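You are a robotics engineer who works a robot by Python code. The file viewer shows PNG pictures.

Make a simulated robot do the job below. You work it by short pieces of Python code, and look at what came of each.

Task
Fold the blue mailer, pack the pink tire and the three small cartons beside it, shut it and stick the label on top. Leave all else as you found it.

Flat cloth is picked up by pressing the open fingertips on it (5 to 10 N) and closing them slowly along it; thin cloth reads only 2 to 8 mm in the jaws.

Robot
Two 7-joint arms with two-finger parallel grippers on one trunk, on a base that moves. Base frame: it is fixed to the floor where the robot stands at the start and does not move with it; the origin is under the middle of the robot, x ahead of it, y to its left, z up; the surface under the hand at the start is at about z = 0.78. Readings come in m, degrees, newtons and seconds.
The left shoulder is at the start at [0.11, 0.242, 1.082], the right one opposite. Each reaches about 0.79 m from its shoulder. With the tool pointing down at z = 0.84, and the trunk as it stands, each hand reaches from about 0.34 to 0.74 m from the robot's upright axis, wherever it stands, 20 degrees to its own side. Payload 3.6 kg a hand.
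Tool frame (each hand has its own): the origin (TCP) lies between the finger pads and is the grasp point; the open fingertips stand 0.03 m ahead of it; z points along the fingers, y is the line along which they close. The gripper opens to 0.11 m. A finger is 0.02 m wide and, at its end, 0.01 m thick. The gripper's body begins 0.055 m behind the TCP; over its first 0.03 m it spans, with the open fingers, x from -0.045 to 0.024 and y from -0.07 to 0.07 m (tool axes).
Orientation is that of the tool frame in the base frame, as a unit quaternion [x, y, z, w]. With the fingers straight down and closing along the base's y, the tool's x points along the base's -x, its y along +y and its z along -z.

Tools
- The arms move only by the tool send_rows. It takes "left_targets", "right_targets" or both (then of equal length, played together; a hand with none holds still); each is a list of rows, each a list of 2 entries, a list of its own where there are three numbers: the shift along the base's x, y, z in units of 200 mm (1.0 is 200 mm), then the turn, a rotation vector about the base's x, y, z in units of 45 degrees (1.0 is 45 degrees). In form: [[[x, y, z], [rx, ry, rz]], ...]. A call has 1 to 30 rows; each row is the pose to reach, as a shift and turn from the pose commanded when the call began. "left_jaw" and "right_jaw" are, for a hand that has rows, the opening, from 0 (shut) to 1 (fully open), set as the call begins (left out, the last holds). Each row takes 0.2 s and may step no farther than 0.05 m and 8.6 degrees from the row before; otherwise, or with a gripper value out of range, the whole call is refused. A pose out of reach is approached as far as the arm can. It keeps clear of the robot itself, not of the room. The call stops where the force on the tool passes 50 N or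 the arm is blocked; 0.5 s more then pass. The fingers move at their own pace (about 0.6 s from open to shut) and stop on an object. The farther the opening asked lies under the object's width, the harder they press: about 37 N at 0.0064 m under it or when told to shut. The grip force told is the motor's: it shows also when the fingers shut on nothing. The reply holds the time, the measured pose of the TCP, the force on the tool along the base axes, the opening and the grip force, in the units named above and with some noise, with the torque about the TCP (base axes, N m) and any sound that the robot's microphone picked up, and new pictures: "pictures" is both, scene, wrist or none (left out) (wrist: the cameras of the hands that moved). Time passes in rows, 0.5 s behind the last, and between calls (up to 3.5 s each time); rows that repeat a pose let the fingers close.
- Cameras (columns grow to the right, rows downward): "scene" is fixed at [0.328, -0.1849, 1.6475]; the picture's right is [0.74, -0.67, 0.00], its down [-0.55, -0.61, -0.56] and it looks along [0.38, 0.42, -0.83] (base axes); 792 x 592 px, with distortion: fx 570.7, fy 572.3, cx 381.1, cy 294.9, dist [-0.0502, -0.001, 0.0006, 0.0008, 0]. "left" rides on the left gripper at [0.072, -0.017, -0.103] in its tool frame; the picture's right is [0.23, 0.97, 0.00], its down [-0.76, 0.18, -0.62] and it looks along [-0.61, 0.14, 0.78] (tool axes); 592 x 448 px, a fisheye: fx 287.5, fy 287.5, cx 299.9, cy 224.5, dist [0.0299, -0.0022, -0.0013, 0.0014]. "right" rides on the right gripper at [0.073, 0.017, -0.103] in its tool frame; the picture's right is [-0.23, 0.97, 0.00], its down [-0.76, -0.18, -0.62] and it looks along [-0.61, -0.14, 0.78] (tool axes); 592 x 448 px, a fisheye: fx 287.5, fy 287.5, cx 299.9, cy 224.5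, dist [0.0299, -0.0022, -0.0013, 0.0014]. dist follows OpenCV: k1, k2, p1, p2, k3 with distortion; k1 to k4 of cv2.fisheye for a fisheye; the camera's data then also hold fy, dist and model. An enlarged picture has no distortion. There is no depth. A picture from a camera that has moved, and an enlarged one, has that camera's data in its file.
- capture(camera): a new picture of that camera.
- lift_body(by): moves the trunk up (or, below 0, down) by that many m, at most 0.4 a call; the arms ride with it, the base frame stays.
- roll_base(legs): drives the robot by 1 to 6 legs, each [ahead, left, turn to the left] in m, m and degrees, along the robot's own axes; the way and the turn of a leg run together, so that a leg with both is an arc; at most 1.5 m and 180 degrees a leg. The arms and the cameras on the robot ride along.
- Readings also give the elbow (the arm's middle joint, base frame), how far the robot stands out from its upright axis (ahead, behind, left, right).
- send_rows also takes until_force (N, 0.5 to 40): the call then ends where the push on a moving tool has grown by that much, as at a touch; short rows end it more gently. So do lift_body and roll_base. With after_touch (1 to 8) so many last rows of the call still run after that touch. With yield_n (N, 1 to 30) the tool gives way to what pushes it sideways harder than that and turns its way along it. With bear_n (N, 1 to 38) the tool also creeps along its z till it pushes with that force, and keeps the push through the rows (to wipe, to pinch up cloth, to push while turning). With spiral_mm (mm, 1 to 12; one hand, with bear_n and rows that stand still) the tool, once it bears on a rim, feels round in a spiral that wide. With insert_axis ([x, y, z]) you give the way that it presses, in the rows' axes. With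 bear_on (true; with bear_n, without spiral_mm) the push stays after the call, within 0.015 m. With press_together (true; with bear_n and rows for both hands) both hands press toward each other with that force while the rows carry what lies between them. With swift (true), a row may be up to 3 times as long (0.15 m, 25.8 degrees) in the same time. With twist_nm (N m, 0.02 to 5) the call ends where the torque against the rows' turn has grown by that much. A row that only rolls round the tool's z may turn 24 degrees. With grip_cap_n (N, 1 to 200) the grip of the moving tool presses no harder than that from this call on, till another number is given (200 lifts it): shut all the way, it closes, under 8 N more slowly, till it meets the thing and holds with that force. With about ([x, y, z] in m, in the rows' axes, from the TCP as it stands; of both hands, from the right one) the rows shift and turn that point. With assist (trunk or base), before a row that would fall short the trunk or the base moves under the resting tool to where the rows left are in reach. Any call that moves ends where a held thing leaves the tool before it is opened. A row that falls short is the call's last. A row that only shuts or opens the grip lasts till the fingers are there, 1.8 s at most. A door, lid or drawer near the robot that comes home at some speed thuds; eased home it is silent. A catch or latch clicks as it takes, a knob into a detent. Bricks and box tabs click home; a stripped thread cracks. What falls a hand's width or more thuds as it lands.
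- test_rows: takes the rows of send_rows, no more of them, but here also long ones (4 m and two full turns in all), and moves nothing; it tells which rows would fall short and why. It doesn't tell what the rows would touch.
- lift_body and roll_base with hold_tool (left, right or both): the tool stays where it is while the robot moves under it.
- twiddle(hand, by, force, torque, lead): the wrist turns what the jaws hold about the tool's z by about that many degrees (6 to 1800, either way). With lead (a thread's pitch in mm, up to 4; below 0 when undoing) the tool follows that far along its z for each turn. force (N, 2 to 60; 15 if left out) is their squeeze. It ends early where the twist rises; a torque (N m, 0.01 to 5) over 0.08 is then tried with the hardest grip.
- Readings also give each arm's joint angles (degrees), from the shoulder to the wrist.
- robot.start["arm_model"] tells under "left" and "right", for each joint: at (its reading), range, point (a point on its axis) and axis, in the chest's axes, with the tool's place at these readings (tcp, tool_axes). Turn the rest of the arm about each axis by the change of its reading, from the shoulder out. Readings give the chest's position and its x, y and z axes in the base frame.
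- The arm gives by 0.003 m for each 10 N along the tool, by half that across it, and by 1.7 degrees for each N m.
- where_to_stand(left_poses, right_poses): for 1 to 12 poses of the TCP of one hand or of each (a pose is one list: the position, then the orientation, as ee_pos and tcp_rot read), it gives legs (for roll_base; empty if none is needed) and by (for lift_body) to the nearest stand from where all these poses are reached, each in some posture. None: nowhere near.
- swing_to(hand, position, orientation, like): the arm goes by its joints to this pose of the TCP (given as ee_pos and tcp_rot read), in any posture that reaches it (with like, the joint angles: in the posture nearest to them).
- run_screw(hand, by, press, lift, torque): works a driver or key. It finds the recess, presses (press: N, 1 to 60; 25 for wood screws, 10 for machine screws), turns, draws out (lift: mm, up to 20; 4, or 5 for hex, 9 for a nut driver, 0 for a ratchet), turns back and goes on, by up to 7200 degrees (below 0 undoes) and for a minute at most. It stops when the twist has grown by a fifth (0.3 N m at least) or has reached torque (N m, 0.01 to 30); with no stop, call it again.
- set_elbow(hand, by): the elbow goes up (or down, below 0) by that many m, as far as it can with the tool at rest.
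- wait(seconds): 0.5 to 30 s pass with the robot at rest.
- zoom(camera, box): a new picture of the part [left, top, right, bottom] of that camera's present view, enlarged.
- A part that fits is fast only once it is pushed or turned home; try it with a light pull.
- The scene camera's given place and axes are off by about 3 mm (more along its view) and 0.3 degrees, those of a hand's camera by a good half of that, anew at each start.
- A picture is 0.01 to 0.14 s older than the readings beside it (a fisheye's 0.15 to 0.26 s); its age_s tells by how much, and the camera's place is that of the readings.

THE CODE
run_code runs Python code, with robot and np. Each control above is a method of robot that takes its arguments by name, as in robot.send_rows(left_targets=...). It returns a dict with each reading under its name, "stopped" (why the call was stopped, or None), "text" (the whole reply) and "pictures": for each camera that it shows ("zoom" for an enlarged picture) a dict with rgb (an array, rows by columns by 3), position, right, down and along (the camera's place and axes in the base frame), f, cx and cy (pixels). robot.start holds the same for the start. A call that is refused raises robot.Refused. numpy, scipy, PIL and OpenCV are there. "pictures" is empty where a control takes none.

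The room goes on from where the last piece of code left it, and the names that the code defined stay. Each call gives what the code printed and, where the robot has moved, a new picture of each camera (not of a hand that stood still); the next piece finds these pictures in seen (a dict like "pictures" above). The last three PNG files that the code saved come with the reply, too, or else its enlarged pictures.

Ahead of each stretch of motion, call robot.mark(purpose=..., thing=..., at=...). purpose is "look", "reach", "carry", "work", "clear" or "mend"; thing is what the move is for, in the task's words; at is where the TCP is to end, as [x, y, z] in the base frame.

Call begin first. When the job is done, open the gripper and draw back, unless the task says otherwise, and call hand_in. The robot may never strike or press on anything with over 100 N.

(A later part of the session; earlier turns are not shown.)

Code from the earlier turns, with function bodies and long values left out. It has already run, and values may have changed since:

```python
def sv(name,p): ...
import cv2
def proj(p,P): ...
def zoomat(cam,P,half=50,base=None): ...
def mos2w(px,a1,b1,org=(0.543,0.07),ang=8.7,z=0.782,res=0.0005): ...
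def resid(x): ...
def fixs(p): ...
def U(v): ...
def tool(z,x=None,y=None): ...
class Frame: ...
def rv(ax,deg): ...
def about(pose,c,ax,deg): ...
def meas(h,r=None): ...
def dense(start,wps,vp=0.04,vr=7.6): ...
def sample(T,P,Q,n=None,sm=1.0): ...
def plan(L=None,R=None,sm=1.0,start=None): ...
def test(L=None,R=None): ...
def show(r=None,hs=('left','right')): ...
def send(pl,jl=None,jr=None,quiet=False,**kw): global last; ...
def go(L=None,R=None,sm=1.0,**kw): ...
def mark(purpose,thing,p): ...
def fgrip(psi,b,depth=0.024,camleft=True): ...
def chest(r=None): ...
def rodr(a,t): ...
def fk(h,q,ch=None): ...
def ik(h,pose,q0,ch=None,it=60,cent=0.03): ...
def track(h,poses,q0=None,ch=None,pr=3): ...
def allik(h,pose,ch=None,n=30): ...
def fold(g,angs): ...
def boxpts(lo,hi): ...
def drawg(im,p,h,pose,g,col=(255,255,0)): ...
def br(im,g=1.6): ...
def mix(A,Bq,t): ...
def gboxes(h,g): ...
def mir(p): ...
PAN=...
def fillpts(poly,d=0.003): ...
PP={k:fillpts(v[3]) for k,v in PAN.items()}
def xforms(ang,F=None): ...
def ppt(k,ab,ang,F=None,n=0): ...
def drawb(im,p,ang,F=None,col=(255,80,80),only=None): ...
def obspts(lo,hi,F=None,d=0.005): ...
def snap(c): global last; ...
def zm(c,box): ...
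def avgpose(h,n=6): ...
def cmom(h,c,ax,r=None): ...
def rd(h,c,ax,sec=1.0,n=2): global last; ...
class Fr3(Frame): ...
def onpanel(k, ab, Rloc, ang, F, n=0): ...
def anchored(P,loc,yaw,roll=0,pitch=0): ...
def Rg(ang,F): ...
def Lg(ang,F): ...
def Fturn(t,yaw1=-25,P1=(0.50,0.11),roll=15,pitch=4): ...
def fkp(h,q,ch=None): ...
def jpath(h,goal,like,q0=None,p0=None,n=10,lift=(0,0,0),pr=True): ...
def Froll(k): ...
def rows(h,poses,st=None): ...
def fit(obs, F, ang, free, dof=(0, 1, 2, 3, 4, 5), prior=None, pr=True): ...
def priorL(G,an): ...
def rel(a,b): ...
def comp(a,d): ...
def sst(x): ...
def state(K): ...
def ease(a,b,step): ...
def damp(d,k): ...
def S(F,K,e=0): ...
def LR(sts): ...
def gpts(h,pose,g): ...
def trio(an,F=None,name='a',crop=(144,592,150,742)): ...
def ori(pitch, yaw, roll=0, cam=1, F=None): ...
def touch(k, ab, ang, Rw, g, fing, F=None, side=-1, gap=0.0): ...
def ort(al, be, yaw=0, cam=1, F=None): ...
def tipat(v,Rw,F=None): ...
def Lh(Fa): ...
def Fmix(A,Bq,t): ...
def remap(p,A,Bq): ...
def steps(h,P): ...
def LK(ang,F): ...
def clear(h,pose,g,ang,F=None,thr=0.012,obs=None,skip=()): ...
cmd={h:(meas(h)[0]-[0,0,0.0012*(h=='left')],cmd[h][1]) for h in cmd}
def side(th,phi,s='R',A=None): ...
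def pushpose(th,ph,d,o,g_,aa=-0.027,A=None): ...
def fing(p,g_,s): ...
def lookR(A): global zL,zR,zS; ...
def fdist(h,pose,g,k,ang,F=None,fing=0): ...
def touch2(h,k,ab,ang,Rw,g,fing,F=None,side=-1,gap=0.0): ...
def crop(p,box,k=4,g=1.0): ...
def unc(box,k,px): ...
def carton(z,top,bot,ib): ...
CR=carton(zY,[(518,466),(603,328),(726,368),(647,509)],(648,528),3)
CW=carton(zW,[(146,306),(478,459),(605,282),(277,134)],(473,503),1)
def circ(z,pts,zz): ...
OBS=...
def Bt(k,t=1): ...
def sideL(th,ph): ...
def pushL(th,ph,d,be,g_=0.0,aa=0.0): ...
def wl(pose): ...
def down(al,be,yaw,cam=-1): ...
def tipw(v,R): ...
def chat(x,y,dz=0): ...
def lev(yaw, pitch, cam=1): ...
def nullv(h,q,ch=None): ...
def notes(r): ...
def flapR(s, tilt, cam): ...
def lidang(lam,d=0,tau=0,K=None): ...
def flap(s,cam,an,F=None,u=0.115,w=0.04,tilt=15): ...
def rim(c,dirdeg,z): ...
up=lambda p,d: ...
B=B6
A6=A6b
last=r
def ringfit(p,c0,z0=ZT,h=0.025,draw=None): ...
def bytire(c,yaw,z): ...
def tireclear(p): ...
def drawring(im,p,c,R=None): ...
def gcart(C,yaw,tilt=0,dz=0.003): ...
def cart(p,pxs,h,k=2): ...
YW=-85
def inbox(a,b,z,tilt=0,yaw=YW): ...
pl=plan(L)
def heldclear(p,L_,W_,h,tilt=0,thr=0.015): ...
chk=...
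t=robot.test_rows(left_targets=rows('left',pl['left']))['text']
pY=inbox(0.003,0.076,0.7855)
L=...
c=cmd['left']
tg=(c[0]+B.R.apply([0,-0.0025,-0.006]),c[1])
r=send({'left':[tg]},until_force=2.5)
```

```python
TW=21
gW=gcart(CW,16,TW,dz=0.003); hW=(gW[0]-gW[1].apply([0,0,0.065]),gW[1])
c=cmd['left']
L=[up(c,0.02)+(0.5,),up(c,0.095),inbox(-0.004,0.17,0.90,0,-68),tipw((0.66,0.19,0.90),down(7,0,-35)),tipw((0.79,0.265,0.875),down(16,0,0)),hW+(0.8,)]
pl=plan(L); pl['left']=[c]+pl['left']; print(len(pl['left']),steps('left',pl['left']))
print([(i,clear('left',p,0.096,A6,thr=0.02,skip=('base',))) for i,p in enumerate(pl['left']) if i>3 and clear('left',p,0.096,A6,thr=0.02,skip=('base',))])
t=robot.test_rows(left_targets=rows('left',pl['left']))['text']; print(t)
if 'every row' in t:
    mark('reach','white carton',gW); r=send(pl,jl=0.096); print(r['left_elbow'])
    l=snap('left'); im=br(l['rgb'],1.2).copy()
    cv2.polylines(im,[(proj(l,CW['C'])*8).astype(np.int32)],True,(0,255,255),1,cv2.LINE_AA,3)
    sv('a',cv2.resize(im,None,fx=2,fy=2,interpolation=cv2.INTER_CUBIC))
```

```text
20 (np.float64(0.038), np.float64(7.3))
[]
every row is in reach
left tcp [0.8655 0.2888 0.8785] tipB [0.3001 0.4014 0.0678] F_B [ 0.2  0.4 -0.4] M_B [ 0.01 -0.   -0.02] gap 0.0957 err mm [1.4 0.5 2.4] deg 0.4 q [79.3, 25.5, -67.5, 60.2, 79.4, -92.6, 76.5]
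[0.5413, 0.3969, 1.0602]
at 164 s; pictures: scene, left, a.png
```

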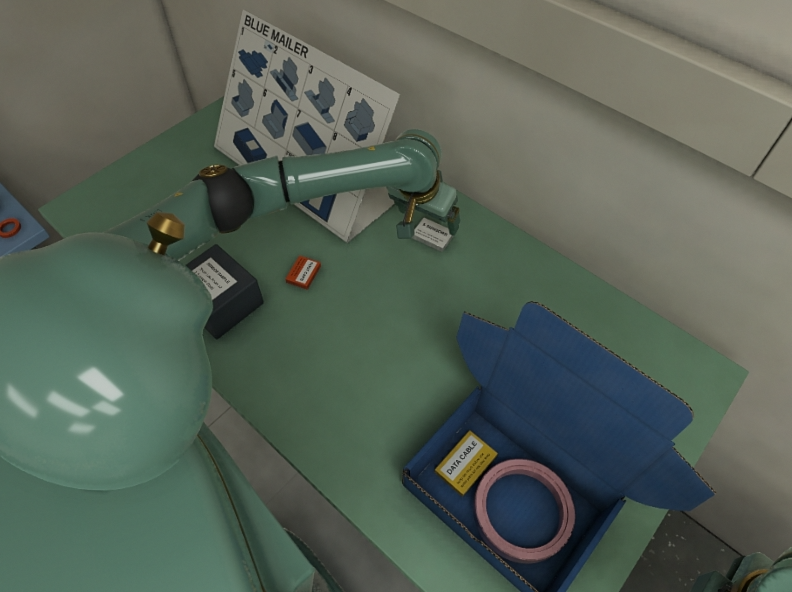

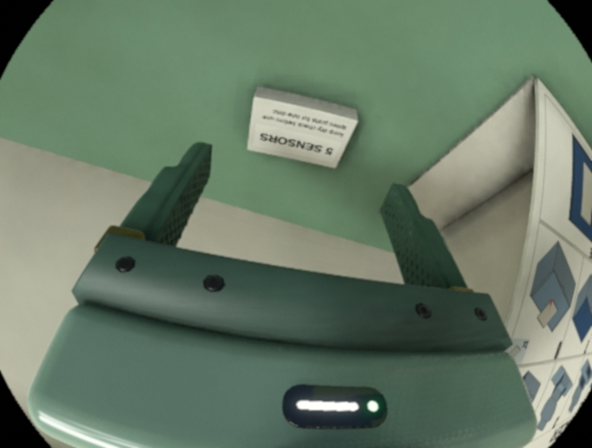

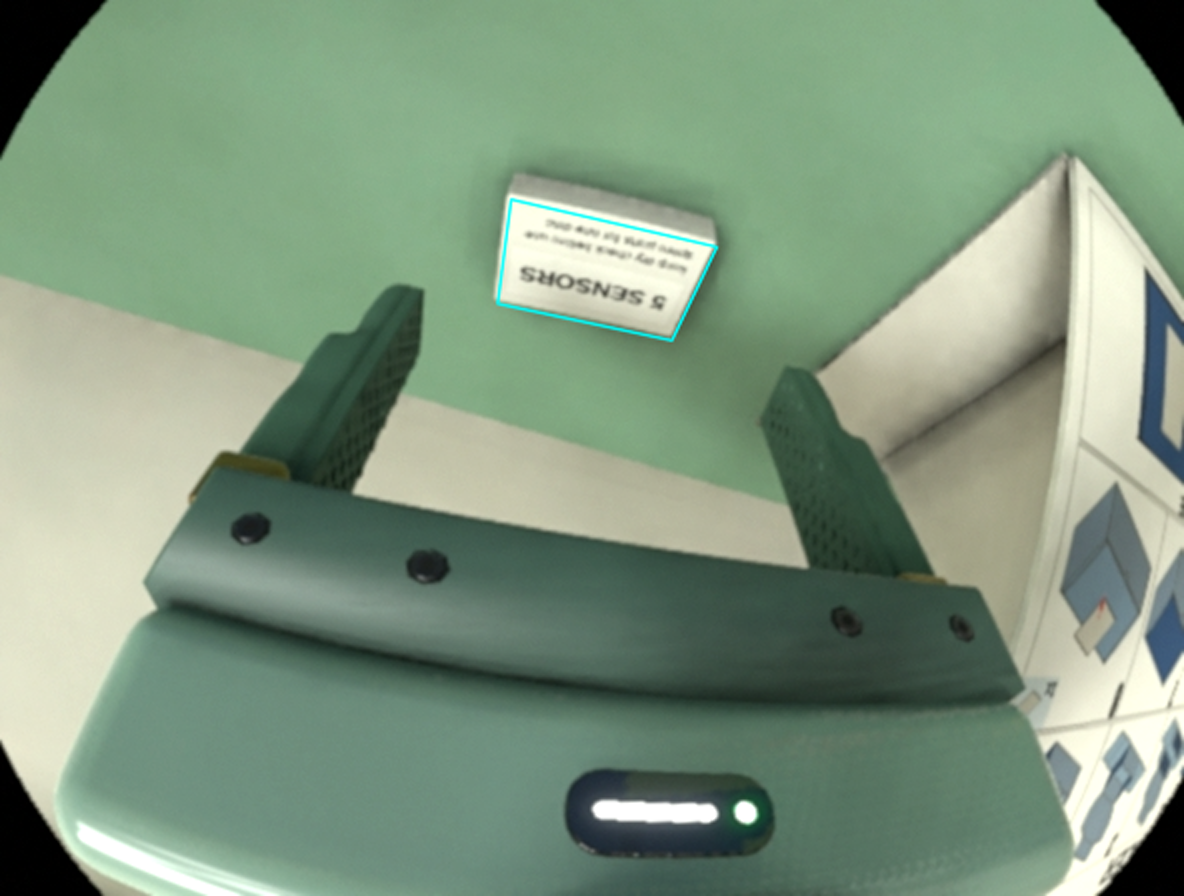

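```python
gW=gcart(dict(c=CW['c']+[-0.001,-0.001,0]),16,TW,dz=0.001)
mark('reach','white carton',gW)
r=go([(gW[0]-gW[1].apply([0,0,0.015]),gW[1],0.7),gW+(0.35,)]); print(r['left_elbow'])
m=meas('left'); print('tip',m[0]+m[1].apply([0,0,.03]))
if not r['stopped'] and abs(r['left_ft_force'][2])<3 and (m[0]+m[1].apply([0,0,.03]))[2]<0.7895:
    r=send({'left':[cmd['left']]},jl=0.0,grip_cap_n=15); print(r['left_gripper_force'])
```

```text
left tcp [0.8865 0.2926 0.8143] tipB [0.3213 0.4034 0.0036] F_B [0.5 1.2 0.4] M_B [ 0.    0.   -0.02] gap 0.0957 err mm [ 1.  -1.1  0.9] deg 0.5 q [76.9, 17.0, -67.5, 40.3, 73.0, -78.3, 63.1]
[0.5493, 0.353, 1.0437]
tip [0.8966 0.2955 0.7862]
left tcp [0.8868 0.293  0.8145] tipB [0.3217 0.4039 0.0039] F_B [ 0.3 -0.3  0.8] M_B [ 0.02  0.01 -0.02] gap 0.0689 err mm [ 1.3 -0.7  1.1] deg 0.4 q [76.9, 17.0, -67.6, 40.4, 72.7, -78.4, 63.2]
12.1
at 167 s; pictures: scene, left
```

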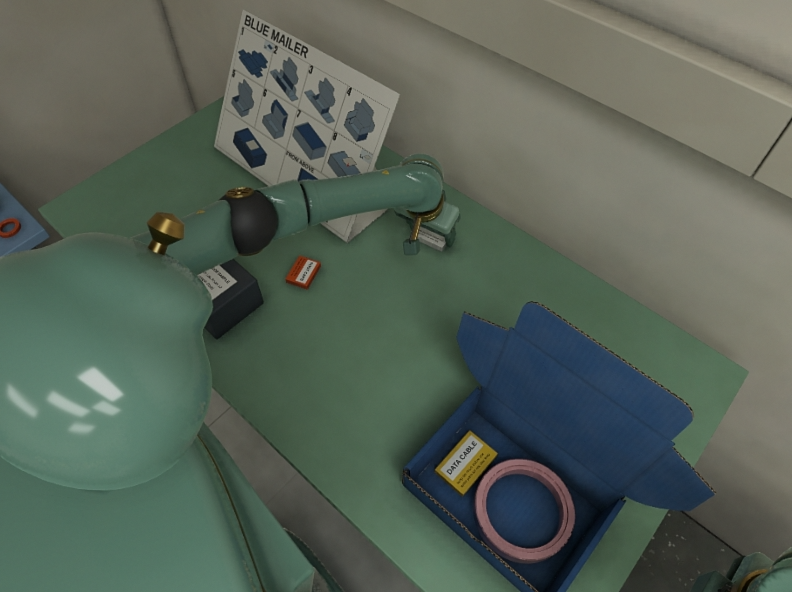

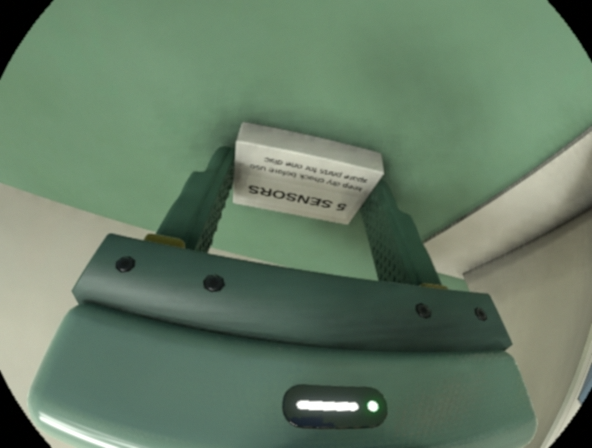

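```python
pW=inbox(0.003,0.0745,0.8042,TW); c=cmd['left']
L=[(c[0]-c[1].apply([0,0,0.025]),c[1],0.6),tipw((0.82,0.27,0.86),down(TW,0,3)),tipw((0.66,0.20,0.905),down(TW,0,-40)),inbox(-0.006,0.17,0.905,TW,-68),inbox(0.0,0.085,0.90,TW,-84),inbox(0.002,0.072,0.87,TW)+(0.8,),up(pW,0.02)+(0.8,),up(pW,0.003)+(0.35,)]
pl=plan(L); print(len(pl['left']),steps('left',pl['left']))
chk=[(i,heldclear(p,0.069,0.050,0.013,-TW),clear('left',p,0.08,A6,thr=0.015,skip=('base',))) for i,p in enumerate(pl['left'])]; print([c for c in chk if c[1] or c[2]])
print((pW[1]*rv([0,1,0],-TW)).apply([0,0,1]),(pW[1]*rv([0,1,0],TW)).apply([0,0,1]))
t=robot.test_rows(left_targets=rows('left',pl['left']))['text']; print(t)
```

```text
21 (np.float64(0.038), np.float64(7.3))
[(0, {}, {'table': 'tip+ 11'}), (19, {}, {'sL': 'fin+ 14', 'iL': 'fin+ 14'}), (20, {}, {'sL': 'fin+ 11', 'iL': 'fin+ 11'})]
[ 0.0583 -0.6666 -0.7431] [ 0. -0. -1.]
every row is in reach
at 167 s; pictures: scene
```

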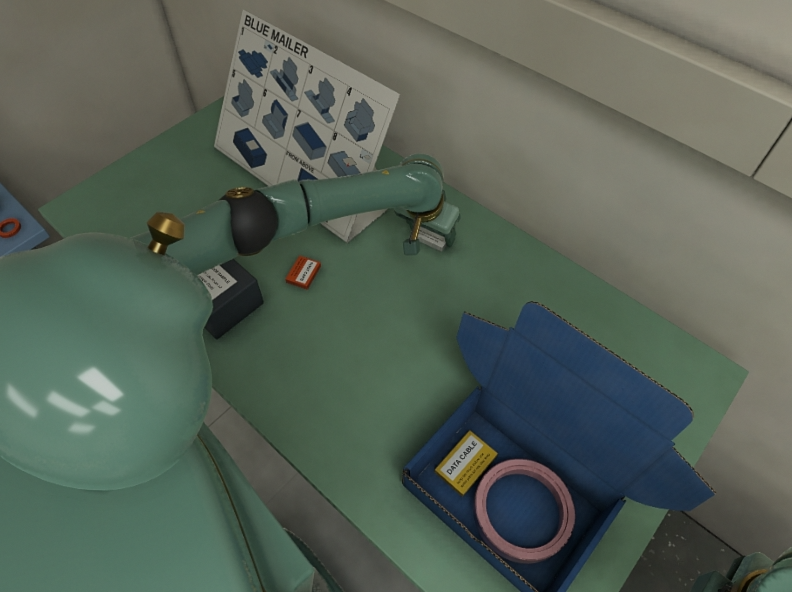

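```python
chk=[(i,heldclear(p,0.069,0.050,0.013,TW,thr=0.011)) for i,p in enumerate(pl['left'])]; bad=[c for c in chk if c[1]]; print(bad)
if not bad:
    mark('carry','white carton',pW); r=send(pl)
    if not r['stopped'] and r['left_ft_force'][2]<0.8:
        r=send({'left':[up(cmd['left'],-0.010)]},until_force=2.5)
    m=meas('left'); print('tip',m[0]+m[1].apply([0,0,.03]),r['left_elbow'])
```

```text
[]
left tcp [ 0.6069 -0.0502  0.8358] tipB [0.0026 0.0734 0.0252] F_B [ 0.3 -0.4  0.4] M_B [ 0.01  0.01 -0.02] gap 0.0684 err mm [-0.3 -1.2  0.6] deg 0.2 q [65.6, 6.9, -75.8, 92.9, 86.1, -94.1, 22.4]
  >> stopped in row 1 (left hand): the force on the tool changed by as much as was asked; the commanded pose now lies on the row's line, as far along as the tool got
STOPPED stopped in row 1 (left hand): the force on the tool changed by as much as was asked; the commanded pose now lies on the row's line, as far along as the tool got
left tcp [ 0.6072 -0.0499  0.8316] tipB [0.0029 0.0737 0.021 ] F_B [-0.7  1.   1. ] M_B [ 0.02 -0.    0.01] gap 0.0685 err mm [0. 0. 0.] deg 0.0 q [65.3, 6.8, -76.0, 92.6, 85.6, -93.7, 22.1]
tip [ 0.6081 -0.0606  0.8036] [0.5192, 0.2947, 0.9783]
at 173 s; pictures: scene, left
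```

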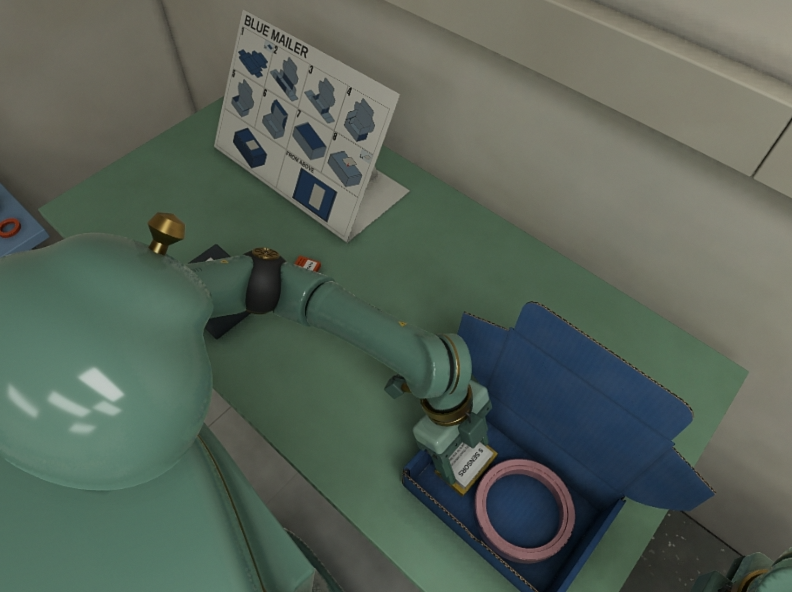

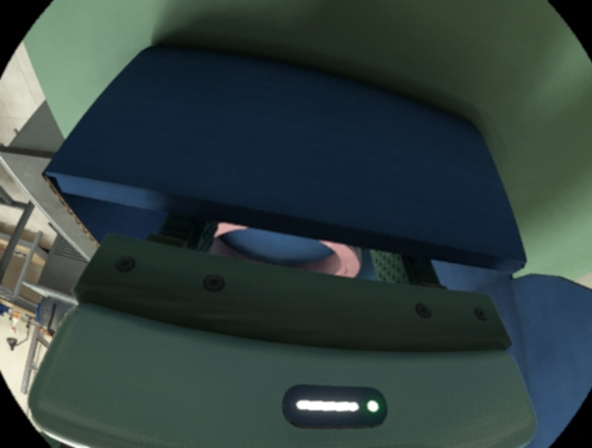

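```python
OBS.pop('red',None)
gR=gcart(dict(c=CR['c']+[0,0.001,0]),-64,0,dz=0.002); c=cmd['left']
L=[up(c,0.02)+(0.5,),inbox(0.0,0.085,0.885,TW-4),inbox(-0.004,0.17,0.90,10,-80),tipw((0.63,0.27,0.885),down(3,0,-70)),tipw((0.65,0.385,0.85),down(0,0,-64)),up(gR,0.025)+(0.8,),gR+(0.35,)]
pl=plan(L); pl['left']=[c]+pl['left']; print(len(pl['left']),steps('left',pl['left']))
print([(i,clear('left',p,0.084,A6,thr=0.02,skip=('base',))) for i,p in enumerate(pl['left']) if i>1 and clear('left',p,0.084,A6,thr=0.02,skip=('base',))])
t=robot.test_rows(left_targets=rows('left',pl['left']))['text']; print(t)
if 'every row' in t:
    mark('reach','red carton',gR); r=send(pl,jl=0.084); print(r['left_elbow'])
    l=snap('left'); im=br(l['rgb'],1.2).copy()
    cv2.polylines(im,[(proj(l,CR['C'])*8).astype(np.int32)],True,(0,255,255),1,cv2.LINE_AA,3)
    sv('a',cv2.resize(im,None,fx=2,fy=2,interpolation=cv2.INTER_CUBIC))
```

```text
19 (np.float64(0.039), np.float64(4.0))
[(17, {'table': 'tip+ 9'}), (18, {'table': 'tip+ 2'})]
every row is in reach
left tcp [0.6488 0.3988 0.8142] tipB [0.0832 0.5276 0.0016] F_B [-0.3 -0.1  0. ] M_B [ 0.01 -0.01  0.01] gap 0.0837 err mm [-2.   0.5  1.4] deg 0.4 q [64.0, 61.7, -70.1, 100.0, 101.3, -96.8, 2.5]
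[0.4058, 0.5503, 1.0602]
at 177 s; pictures: scene, left, a.png
```

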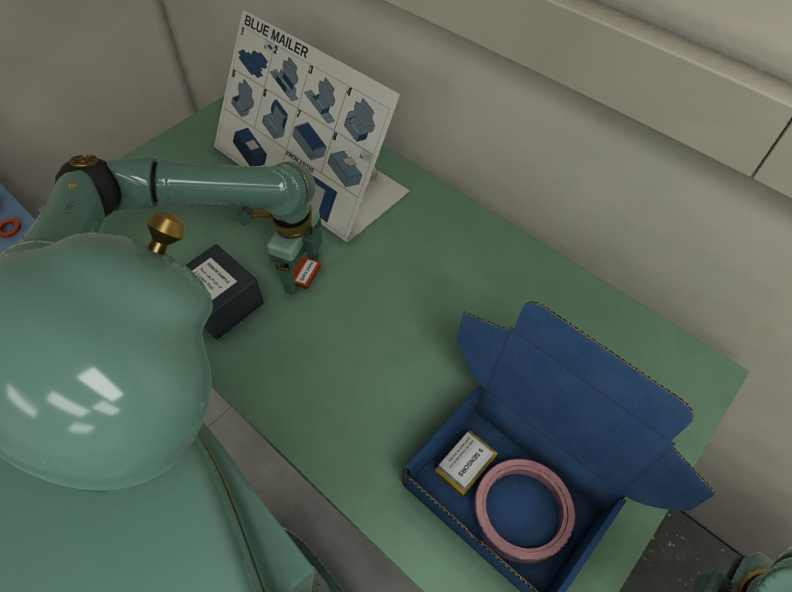

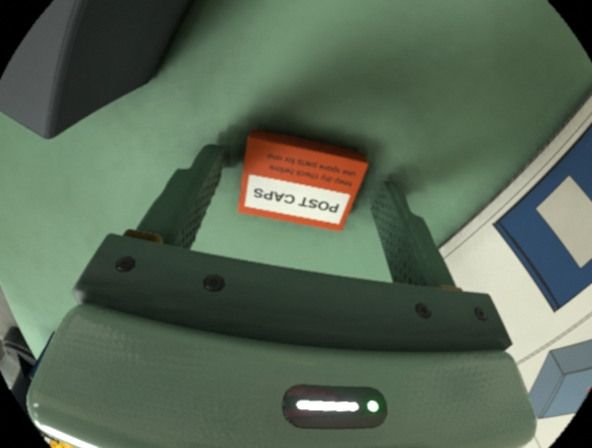

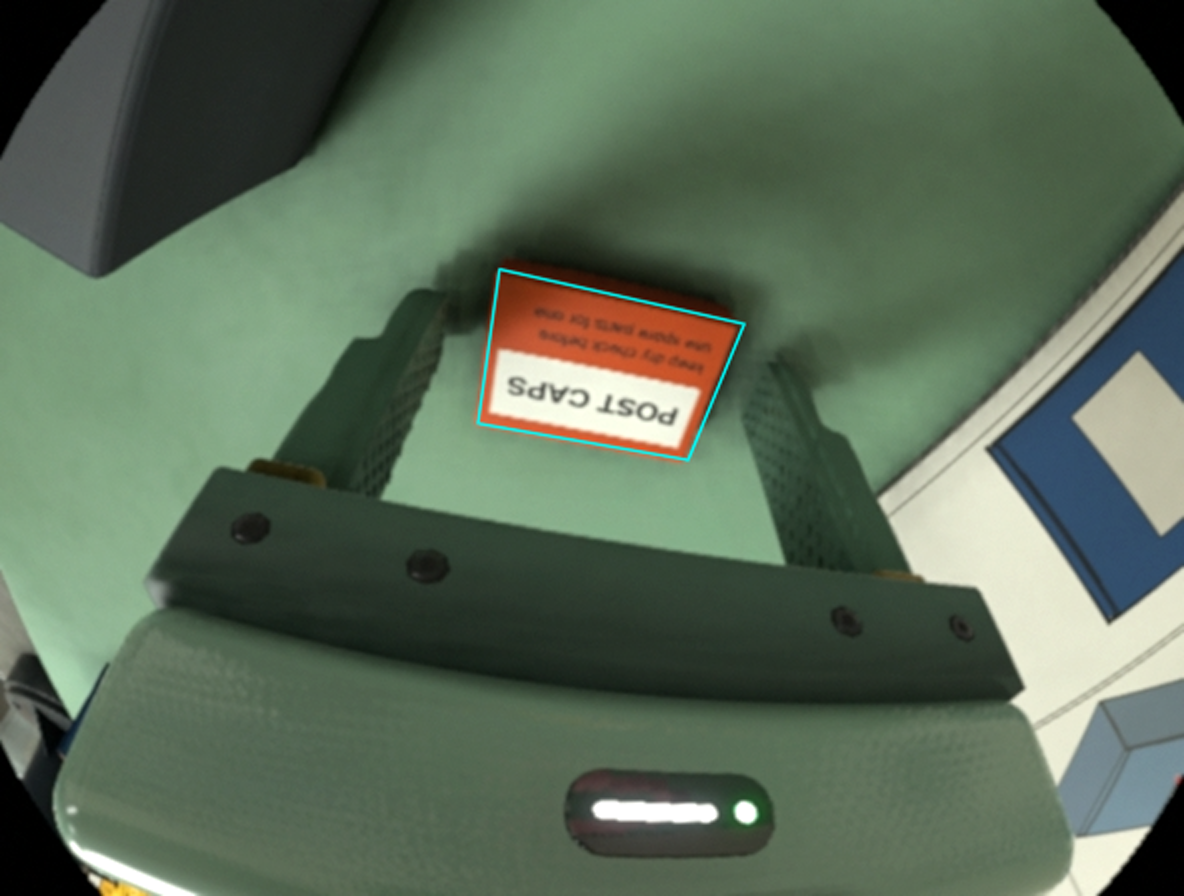

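```python
r=send({'left':[cmd['left']]},jl=0.0,grip_cap_n=15); print(r['left_gripper_force'])
if 0.055<r['left_finger_gap']<0.064:
    pR=inbox(0.004,0.0745,0.814); c=cmd['left']
    L=[up(c,0.025)+(0.6,),tipw((0.64,0.33,0.865),down(0,0,-68)),inbox(-0.002,0.22,0.90,0,-80),inbox(0.0,0.088,0.895),inbox(0.002,0.073,0.868)+(0.8,),up(pR,0.018)+(0.8,),up(pR,0.003)+(0.35,)]
    pl=plan(L); print(len(pl['left']),steps('left',pl['left']))
    chk=[(i,heldclear(p,0.06,0.045,0.01,0,thr=0.012),clear('left',p,0.06,A6,thr=0.012,skip=('base',))) for i,p in enumerate(pl['left'])]; bad=[c for c in chk[1:] if c[1] or c[2]]; print(bad)
    t=robot.test_rows(left_targets=rows('left',pl['left']))['text']; print(t)
    if not bad and 'every row' in t:
        mark('carry','red carton',pR); r=send(pl)
        if not r['stopped'] and r['left_ft_force'][2]<1.2:
            r=send({'left':[up(cmd['left'],-0.010)]},until_force=2.5)
        m=meas('left'); print('tip',m[0]+m[1].apply([0,0,.03]),r['left_elbow'])
```

```text
left tcp [0.6492 0.3978 0.8161] tipB [0.0836 0.5269 0.0035] F_B [ 1.  -0.2  0.2] M_B [ 0.01 -0.    0.02] gap 0.0584 err mm [-1.6 -0.5  3.3] deg 0.3 q [64.2, 61.6, -70.1, 100.2, 101.1, -97.1, 2.8]
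13.0
18 (np.float64(0.038), np.float64(1.8))
[]
every row is in reach
left tcp [ 0.6074 -0.0606  0.8481] tipB [0.0022 0.0738 0.0355] F_B [0.3 0.1 0.1] M_B [0.   0.05 0.05] gap 0.0584 err mm [-1.7 -0.9  1.1] deg 0.3 q [78.1, -6.4, -85.1, 77.7, 103.8, -112.7, 35.2]
  >> stopped in row 1 (left hand): the force on the tool changed by as much as was asked; the commanded pose now lies on the row's line, as far along as the tool got
STOPPED stopped in row 1 (left hand): the force on the tool changed by as much as was asked; the commanded pose now lies on the row's line, as far along as the tool got
left tcp [ 0.6084 -0.0602  0.8453] tipB [0.0033 0.0741 0.0327] F_B [-0.1 -0.5 -0.4] M_B [ 0.02 -0.01  0.01] gap 0.0584 err mm [0. 0. 0.] deg 0.0 q [77.8, -6.4, -85.2, 77.4, 103.4, -112.4, 34.9]
tip [ 0.6084 -0.0602  0.8153] [0.5452, 0.2222, 1.0381]
at 184 s; pictures: scene, left
```

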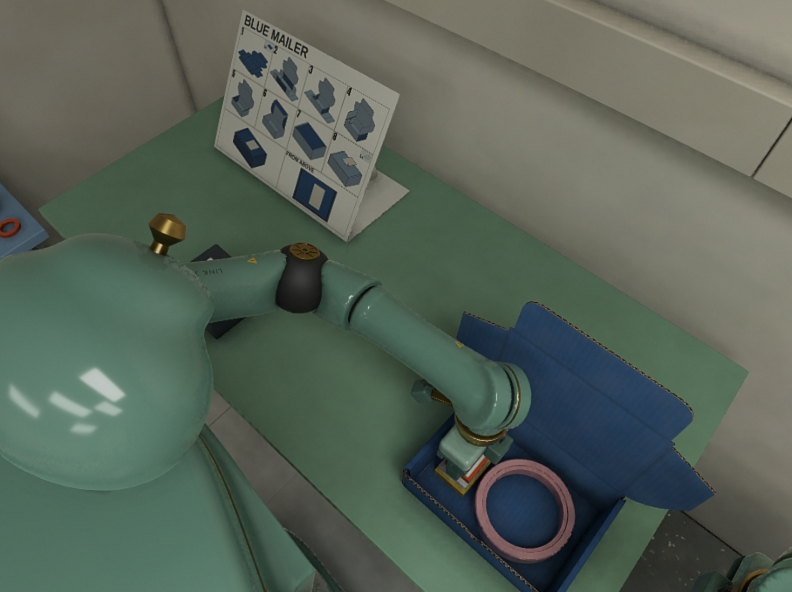

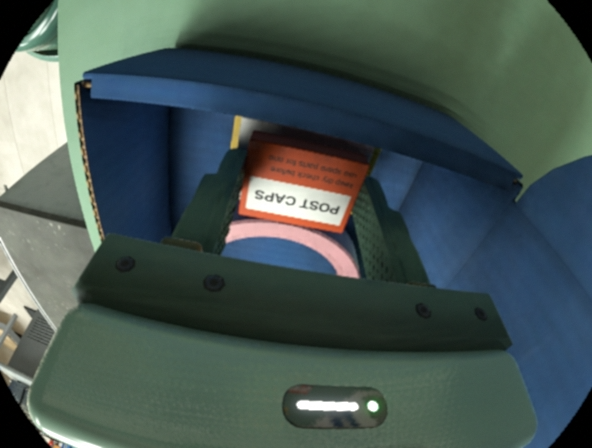

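```python
def flap(s,an,F=None,u=0.114,w=0.046,tilt=10): return onpanel('dL' if s>0 else 'dR',(0.162+u,s*(0.115+w)),flapR(s,tilt,1),an,F or B)
def tuckg(an,F=None,w=0.041,b=0.093,s=1): return onpanel('tuck',(0.3272+w,s*b),tool([0,-s,0],x=[-1,0,0]),an,F or B)
def lidang(lam,d=0,tau=0,K=None):
    K=K if K is not None else A6['K']; return dict(A6,K=K,lid=180-K-lam,dL=d,dR=d,tuck=tau)
def PQ(p): return [float(x) for x in (*p[0],*p[1].as_quat())]
lp=tipw((0.428,0.44,0.86),lev(3,5,1)); lq=tipat((-0.04,0,0.10),lev(5,25,1))
KL=[flap(1,lidang(96)),flap(1,lidang(45,95)),tuckg(lidang(45,90,0)),tuckg(lidang(17,90,96)),lp,lq]
KR=[flap(-1,lidang(96)),flap(-1,lidang(45,95)),tipat((-0.05,0,0.08),ort(0,0,0,-1)),tipat((0.05,0,0.08),ort(0,0,0,-1))]
for nm,kl,kr in (('all',KL,KR),('lid',KL[:4],KR),('label',KL[4:],KR[2:])):
    r_=robot.where_to_stand(left_poses=[PQ(p) for p in kl],right_poses=[PQ(p) for p in kr]); print(nm,r_['text'] if isinstance(r_,dict) else r_)
print([(p[0]-p[1].apply([0,0,.19])).round(3) for p in KL],[(p[0]-p[1].apply([0,0,.19])).round(3) for p in KR])
print(last['robot x, y, heading'],last['chest position'])
```

```text
all legs: [[0.075, -0.15, 0.0]]
by: 0.2
lid legs: [[0.075, 0.0, 0.0]]
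by: 0.2
label legs: [[-0.075, -0.075, 0.0], [0.0, 0.0, 15.0]]
by: 0.0
[array([0.714, 0.075, 1.189]), array([ 0.395, -0.045,  1.035]), array([0.524, 0.172, 1.006]), array([0.504, 0.171, 0.868]), array([0.209, 0.429, 0.879]), array([ 0.373, -0.155,  0.976])] [array([ 0.748, -0.322,  1.189]), array([ 0.414, -0.26 ,  1.035]), array([ 0.562, -0.139,  1.083]), array([ 0.661, -0.13 ,  1.083])]
[0.1754, 0.0492, -0.3] [0.2398, 0.0474, 1.1569]
at 184 s; pictures: scene
```

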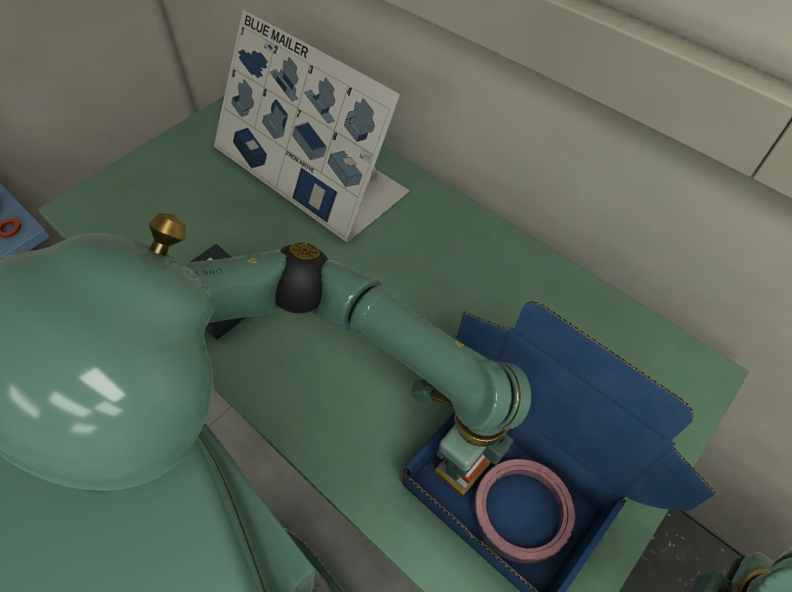

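```python
fL=flap(1,lidang(96)); fR=flap(-1,lidang(96))
mark('clear','red carton',up(cmd['left'],0.13))
r=send({'left':[cmd['left']]},jl=0.070)
r=robot.lift_body(by=0.13); last=r; notes(r); print(r['stopped'],r['chest position'],r['chest axes'][0])
for h in cmd: cmd[h]=meas(h)
show()
```

```text
left tcp [ 0.6088 -0.061   0.8446] tipB [0.0035 0.0732 0.032 ] F_B [ 0.3 -0.4  0.1] M_B [-0.02  0.04  0.03] gap 0.0697 err mm [ 0.4 -0.8 -0.7] deg 0.5 q [77.8, -6.3, -85.2, 77.5, 103.4, -112.4, 34.5]
None [0.2019, 0.0455, 1.2878] [0.9973, -0.0069, -0.0726]
left tcp [ 0.609  -0.0599  0.9734] tipB [0.004  0.0741 0.1608] F_B [ 0.3 -0.   0.2] M_B [0.   0.01 0.01] gap 0.0697 err mm [0. 0. 0.] deg 0.0 q [75.0, -8.0, -87.8, 67.6, 103.7, -105.3, 24.1]
right tcp [ 0.5977 -0.374   1.1202] tipB [-0.0346 -0.2377  0.3076] F_B [-0.5 -0.4  0.9] M_B [-0.03 -0.01 -0.03] gap 0.0359 err mm [0. 0. 0.] deg 0.0 q [68.6, 71.6, -54.5, 103.8, 130.4, -128.1, -20.4]
at 187 s; pictures: scene, right, left
```

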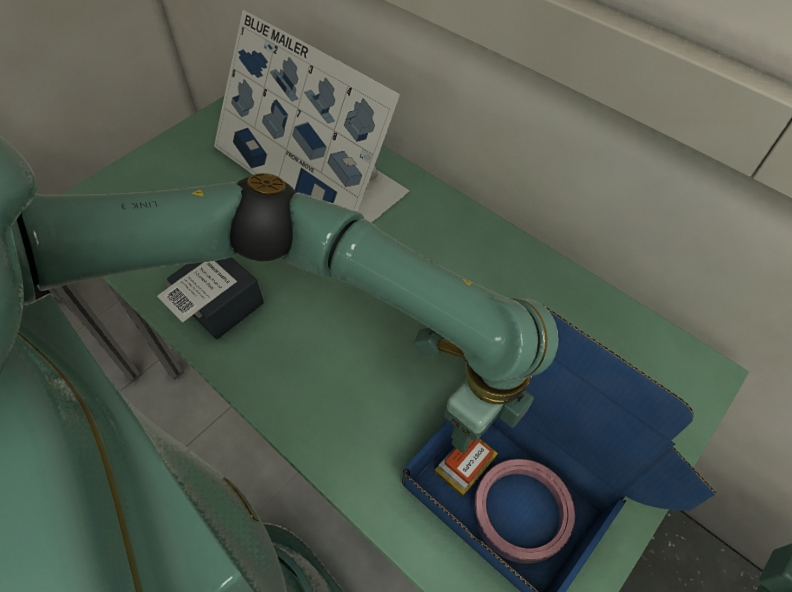

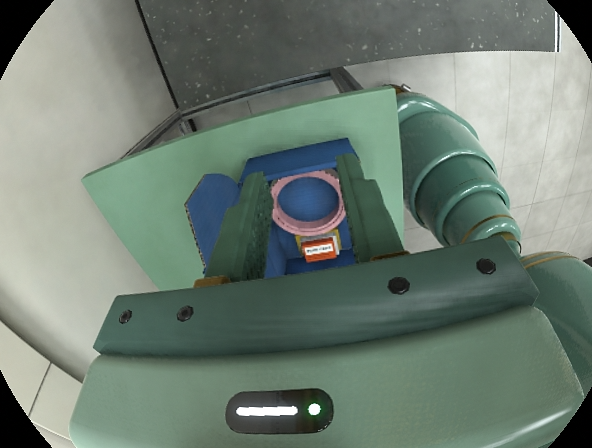

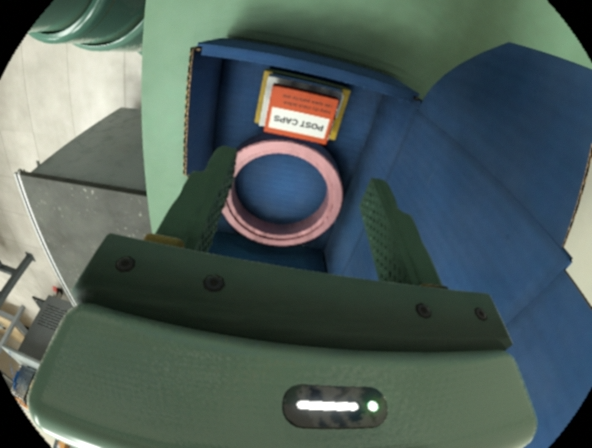

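```python
mark('reach','blue mailer lid flaps',fL)
r=robot.roll_base(legs=[[0.008,-0.18,0]],hold_tool='both'); last=r; notes(r); print(r['stopped'],r['robot x, y, heading'],r['chest position'],r['left_elbow'],r['right_elbow'])
for h in cmd: cmd[h]=meas(h)
show()
trio(A6,name='a')
```

```text
None [0.1848, -0.1375, -0.1] [0.2091, -0.1339, 1.2875] [0.5075, 0.2154, 1.1906] [0.4398, -0.6062, 1.2457]
left tcp [ 0.6082 -0.0576  0.9735] tipB [0.0033 0.0765 0.1609] F_B [-0.1 -0.2  0. ] M_B [0.   0.01 0.01] gap 0.0697 err mm [0. 0. 0.] deg 0.0 q [74.6, 25.3, -87.9, 100.2, 104.5, -105.0, 23.4]
right tcp [ 0.5979 -0.3735  1.1197] tipB [-0.0342 -0.2373  0.3071] F_B [-0.4 -0.4 -0.2] M_B [ 0.02  0.03 -0.01] gap 0.0359 err mm [0. 0. 0.] deg 0.0 q [80.1, 52.2, -68.1, 115.8, 133.1, -129.5, 12.9]
at 192 s; pictures: scene, a.png
```

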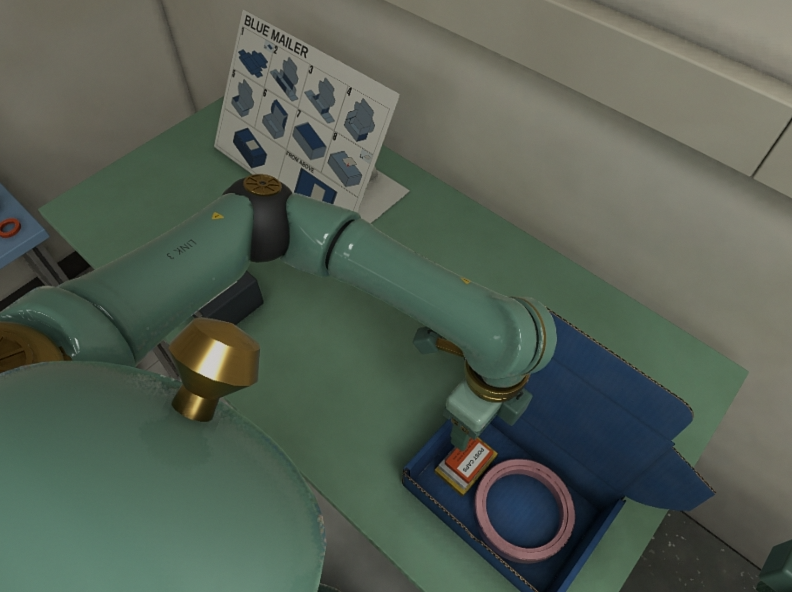

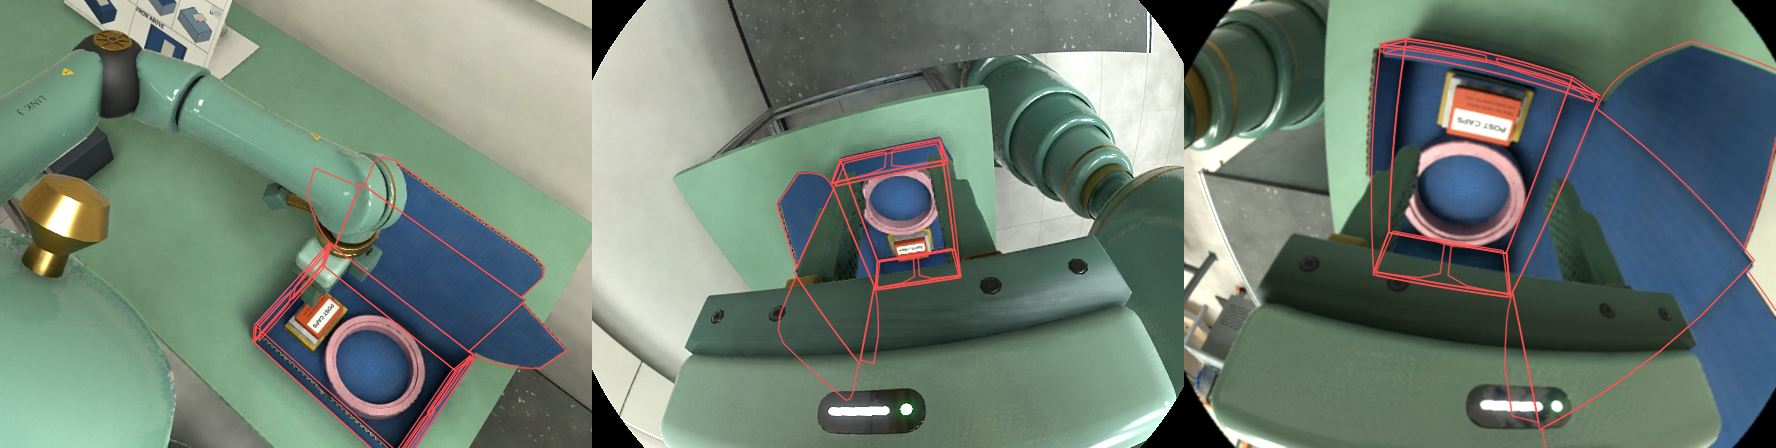

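```python
LAM0=180-A6['K']-A6['lid']; print(LAM0)
a0=lidang(LAM0); fL=flap(1,a0); fR=flap(-1,a0)
bk=lambda p,d:(p[0]-p[1].apply([0,0,d]),p[1])
def sh(p,v): return (p[0]+B.R.apply(v),p[1])
L=[(sh(bk(fL,0.045),[-0.07,0.0,0])[0],mix(cmd['left'][1],fL[1],0.6)),sh(bk(fL,0.055),[-0.01,0.005,0]),bk(fL,0.04)+(0.6,),fL+(0.45,)]
R=[sh(bk(fR,0.075),[-0.025,-0.012,0]),bk(fR,0.045)+(0.6,),fR+(0.45,)]
pl=plan(L,R); print(len(pl['left']))
for h in pl: print(h,[(i,clear(h,p,0.032,a0,thr=0.014)) for i,p in enumerate(pl[h]) if clear(h,p,0.032,a0,thr=0.014)])
seq=[lidang(LAM0-min(d/95*15,15),d) for d in np.linspace(0,95,6)[1:]]+[lidang(l,95) for l in np.linspace(80,45,4)[1:]]
PL=pl['left']+[flap(1,a) for a in seq]; PR=pl['right']+[flap(-1,a) for a in seq]
test(PL,PR)
for h,P in(('left',PL),('right',PR)): track(h,P,pr=5)
```

```text
95.85179259619377
9
left []
right []
every row is in reach
0 [  75.   28.  -87.  101.  106. -105.   21.] err 0.000 elb [0.5  0.23 1.19] wr [ 0.61 -0.04  1.17]
5 [  80.   36.  -78.   83.  123. -107.   -5.] err 0.000 elb [0.49 0.27 1.23] wr [0.71 0.08 1.23]
10 [ 76.  41. -84. 104. 100. -93.  44.] err 0.000 elb [0.47 0.29 1.21] wr [0.63 0.05 1.19]
15 [  63.   31. -103.  127.   51. -121.  152.] err 0.000 elb [0.47 0.24 1.14] wr [ 0.44 -0.04  1.09]
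16 [  53.   29. -106.  123.   32. -126.  155.] err 0.000 elb [0.44 0.24 1.09] wr [ 0.4  -0.04  1.03]
0 [  80.   50.  -69.  111.  132. -127.   10.] err 0.000 elb [ 0.45 -0.6   1.24] wr [ 0.61 -0.37  1.3 ]
5 [  77.   26.  -68.   69.  121. -118.  -15.] err 0.000 elb [ 0.51 -0.49  1.21] wr [ 0.75 -0.33  1.23]
10 [  71.   36.  -75.   96.  102. -100.   30.] err 0.000 elb [ 0.48 -0.54  1.19] wr [ 0.66 -0.31  1.19]
15 [  55.   38.  -92.  127.   39. -104.  125.] err 0.000 elb [ 0.43 -0.54  1.12] wr [ 0.46 -0.26  1.09]
16 [  47.   38.  -97.  124.   15. -102.  130.] err 0.000 elb [ 0.4  -0.54  1.09] wr [ 0.41 -0.26  1.03]
at 192 s; pictures: scene
```

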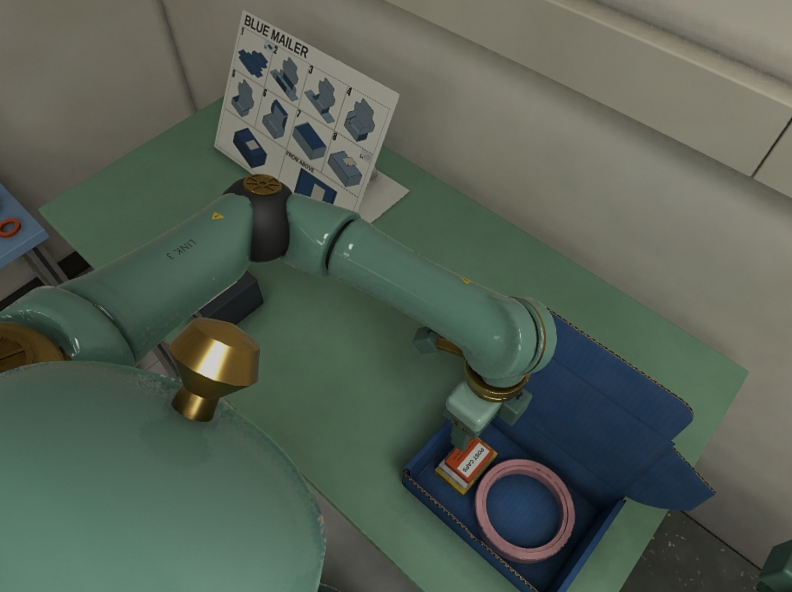

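```python
mark('reach','blue mailer lid flaps',fL)
r=send(pl,jl=0.032,jr=0.032)
l=snap('left'); q=snap('right'); p=snap('scene')
sv('a',np.hstack([cv2.resize(drawb(br(x['rgb'],1.5).copy(),x,a0),None,fx=1.6,fy=1.6,interpolation=cv2.INTER_CUBIC) for x in (l,q)]))
```

```text
left tcp [0.6963 0.0415 1.0032] tipB [0.0965 0.1625 0.1912] F_B [ 0.1 -0.9 -0.3] M_B [-0.   -0.01  0.04] gap 0.0338 err mm [-0.3  1.5  0.1] deg 0.2 q [74.6, 34.3, -77.0, 80.9, 117.1, -103.0, -7.8]
right tcp [ 0.7248 -0.2899  1.0046] tipB [ 0.096  -0.1597  0.1926] F_B [-0.6 -0.2  0.4] M_B [-0.   -0.01  0.03] gap 0.0318 err mm [-0.7  1.2  1.5] deg 0.4 q [68.2, 22.7, -60.6, 67.9, 112.8, -119.2, -15.8]
at 194 s; pictures: scene, right, left, a.png
```

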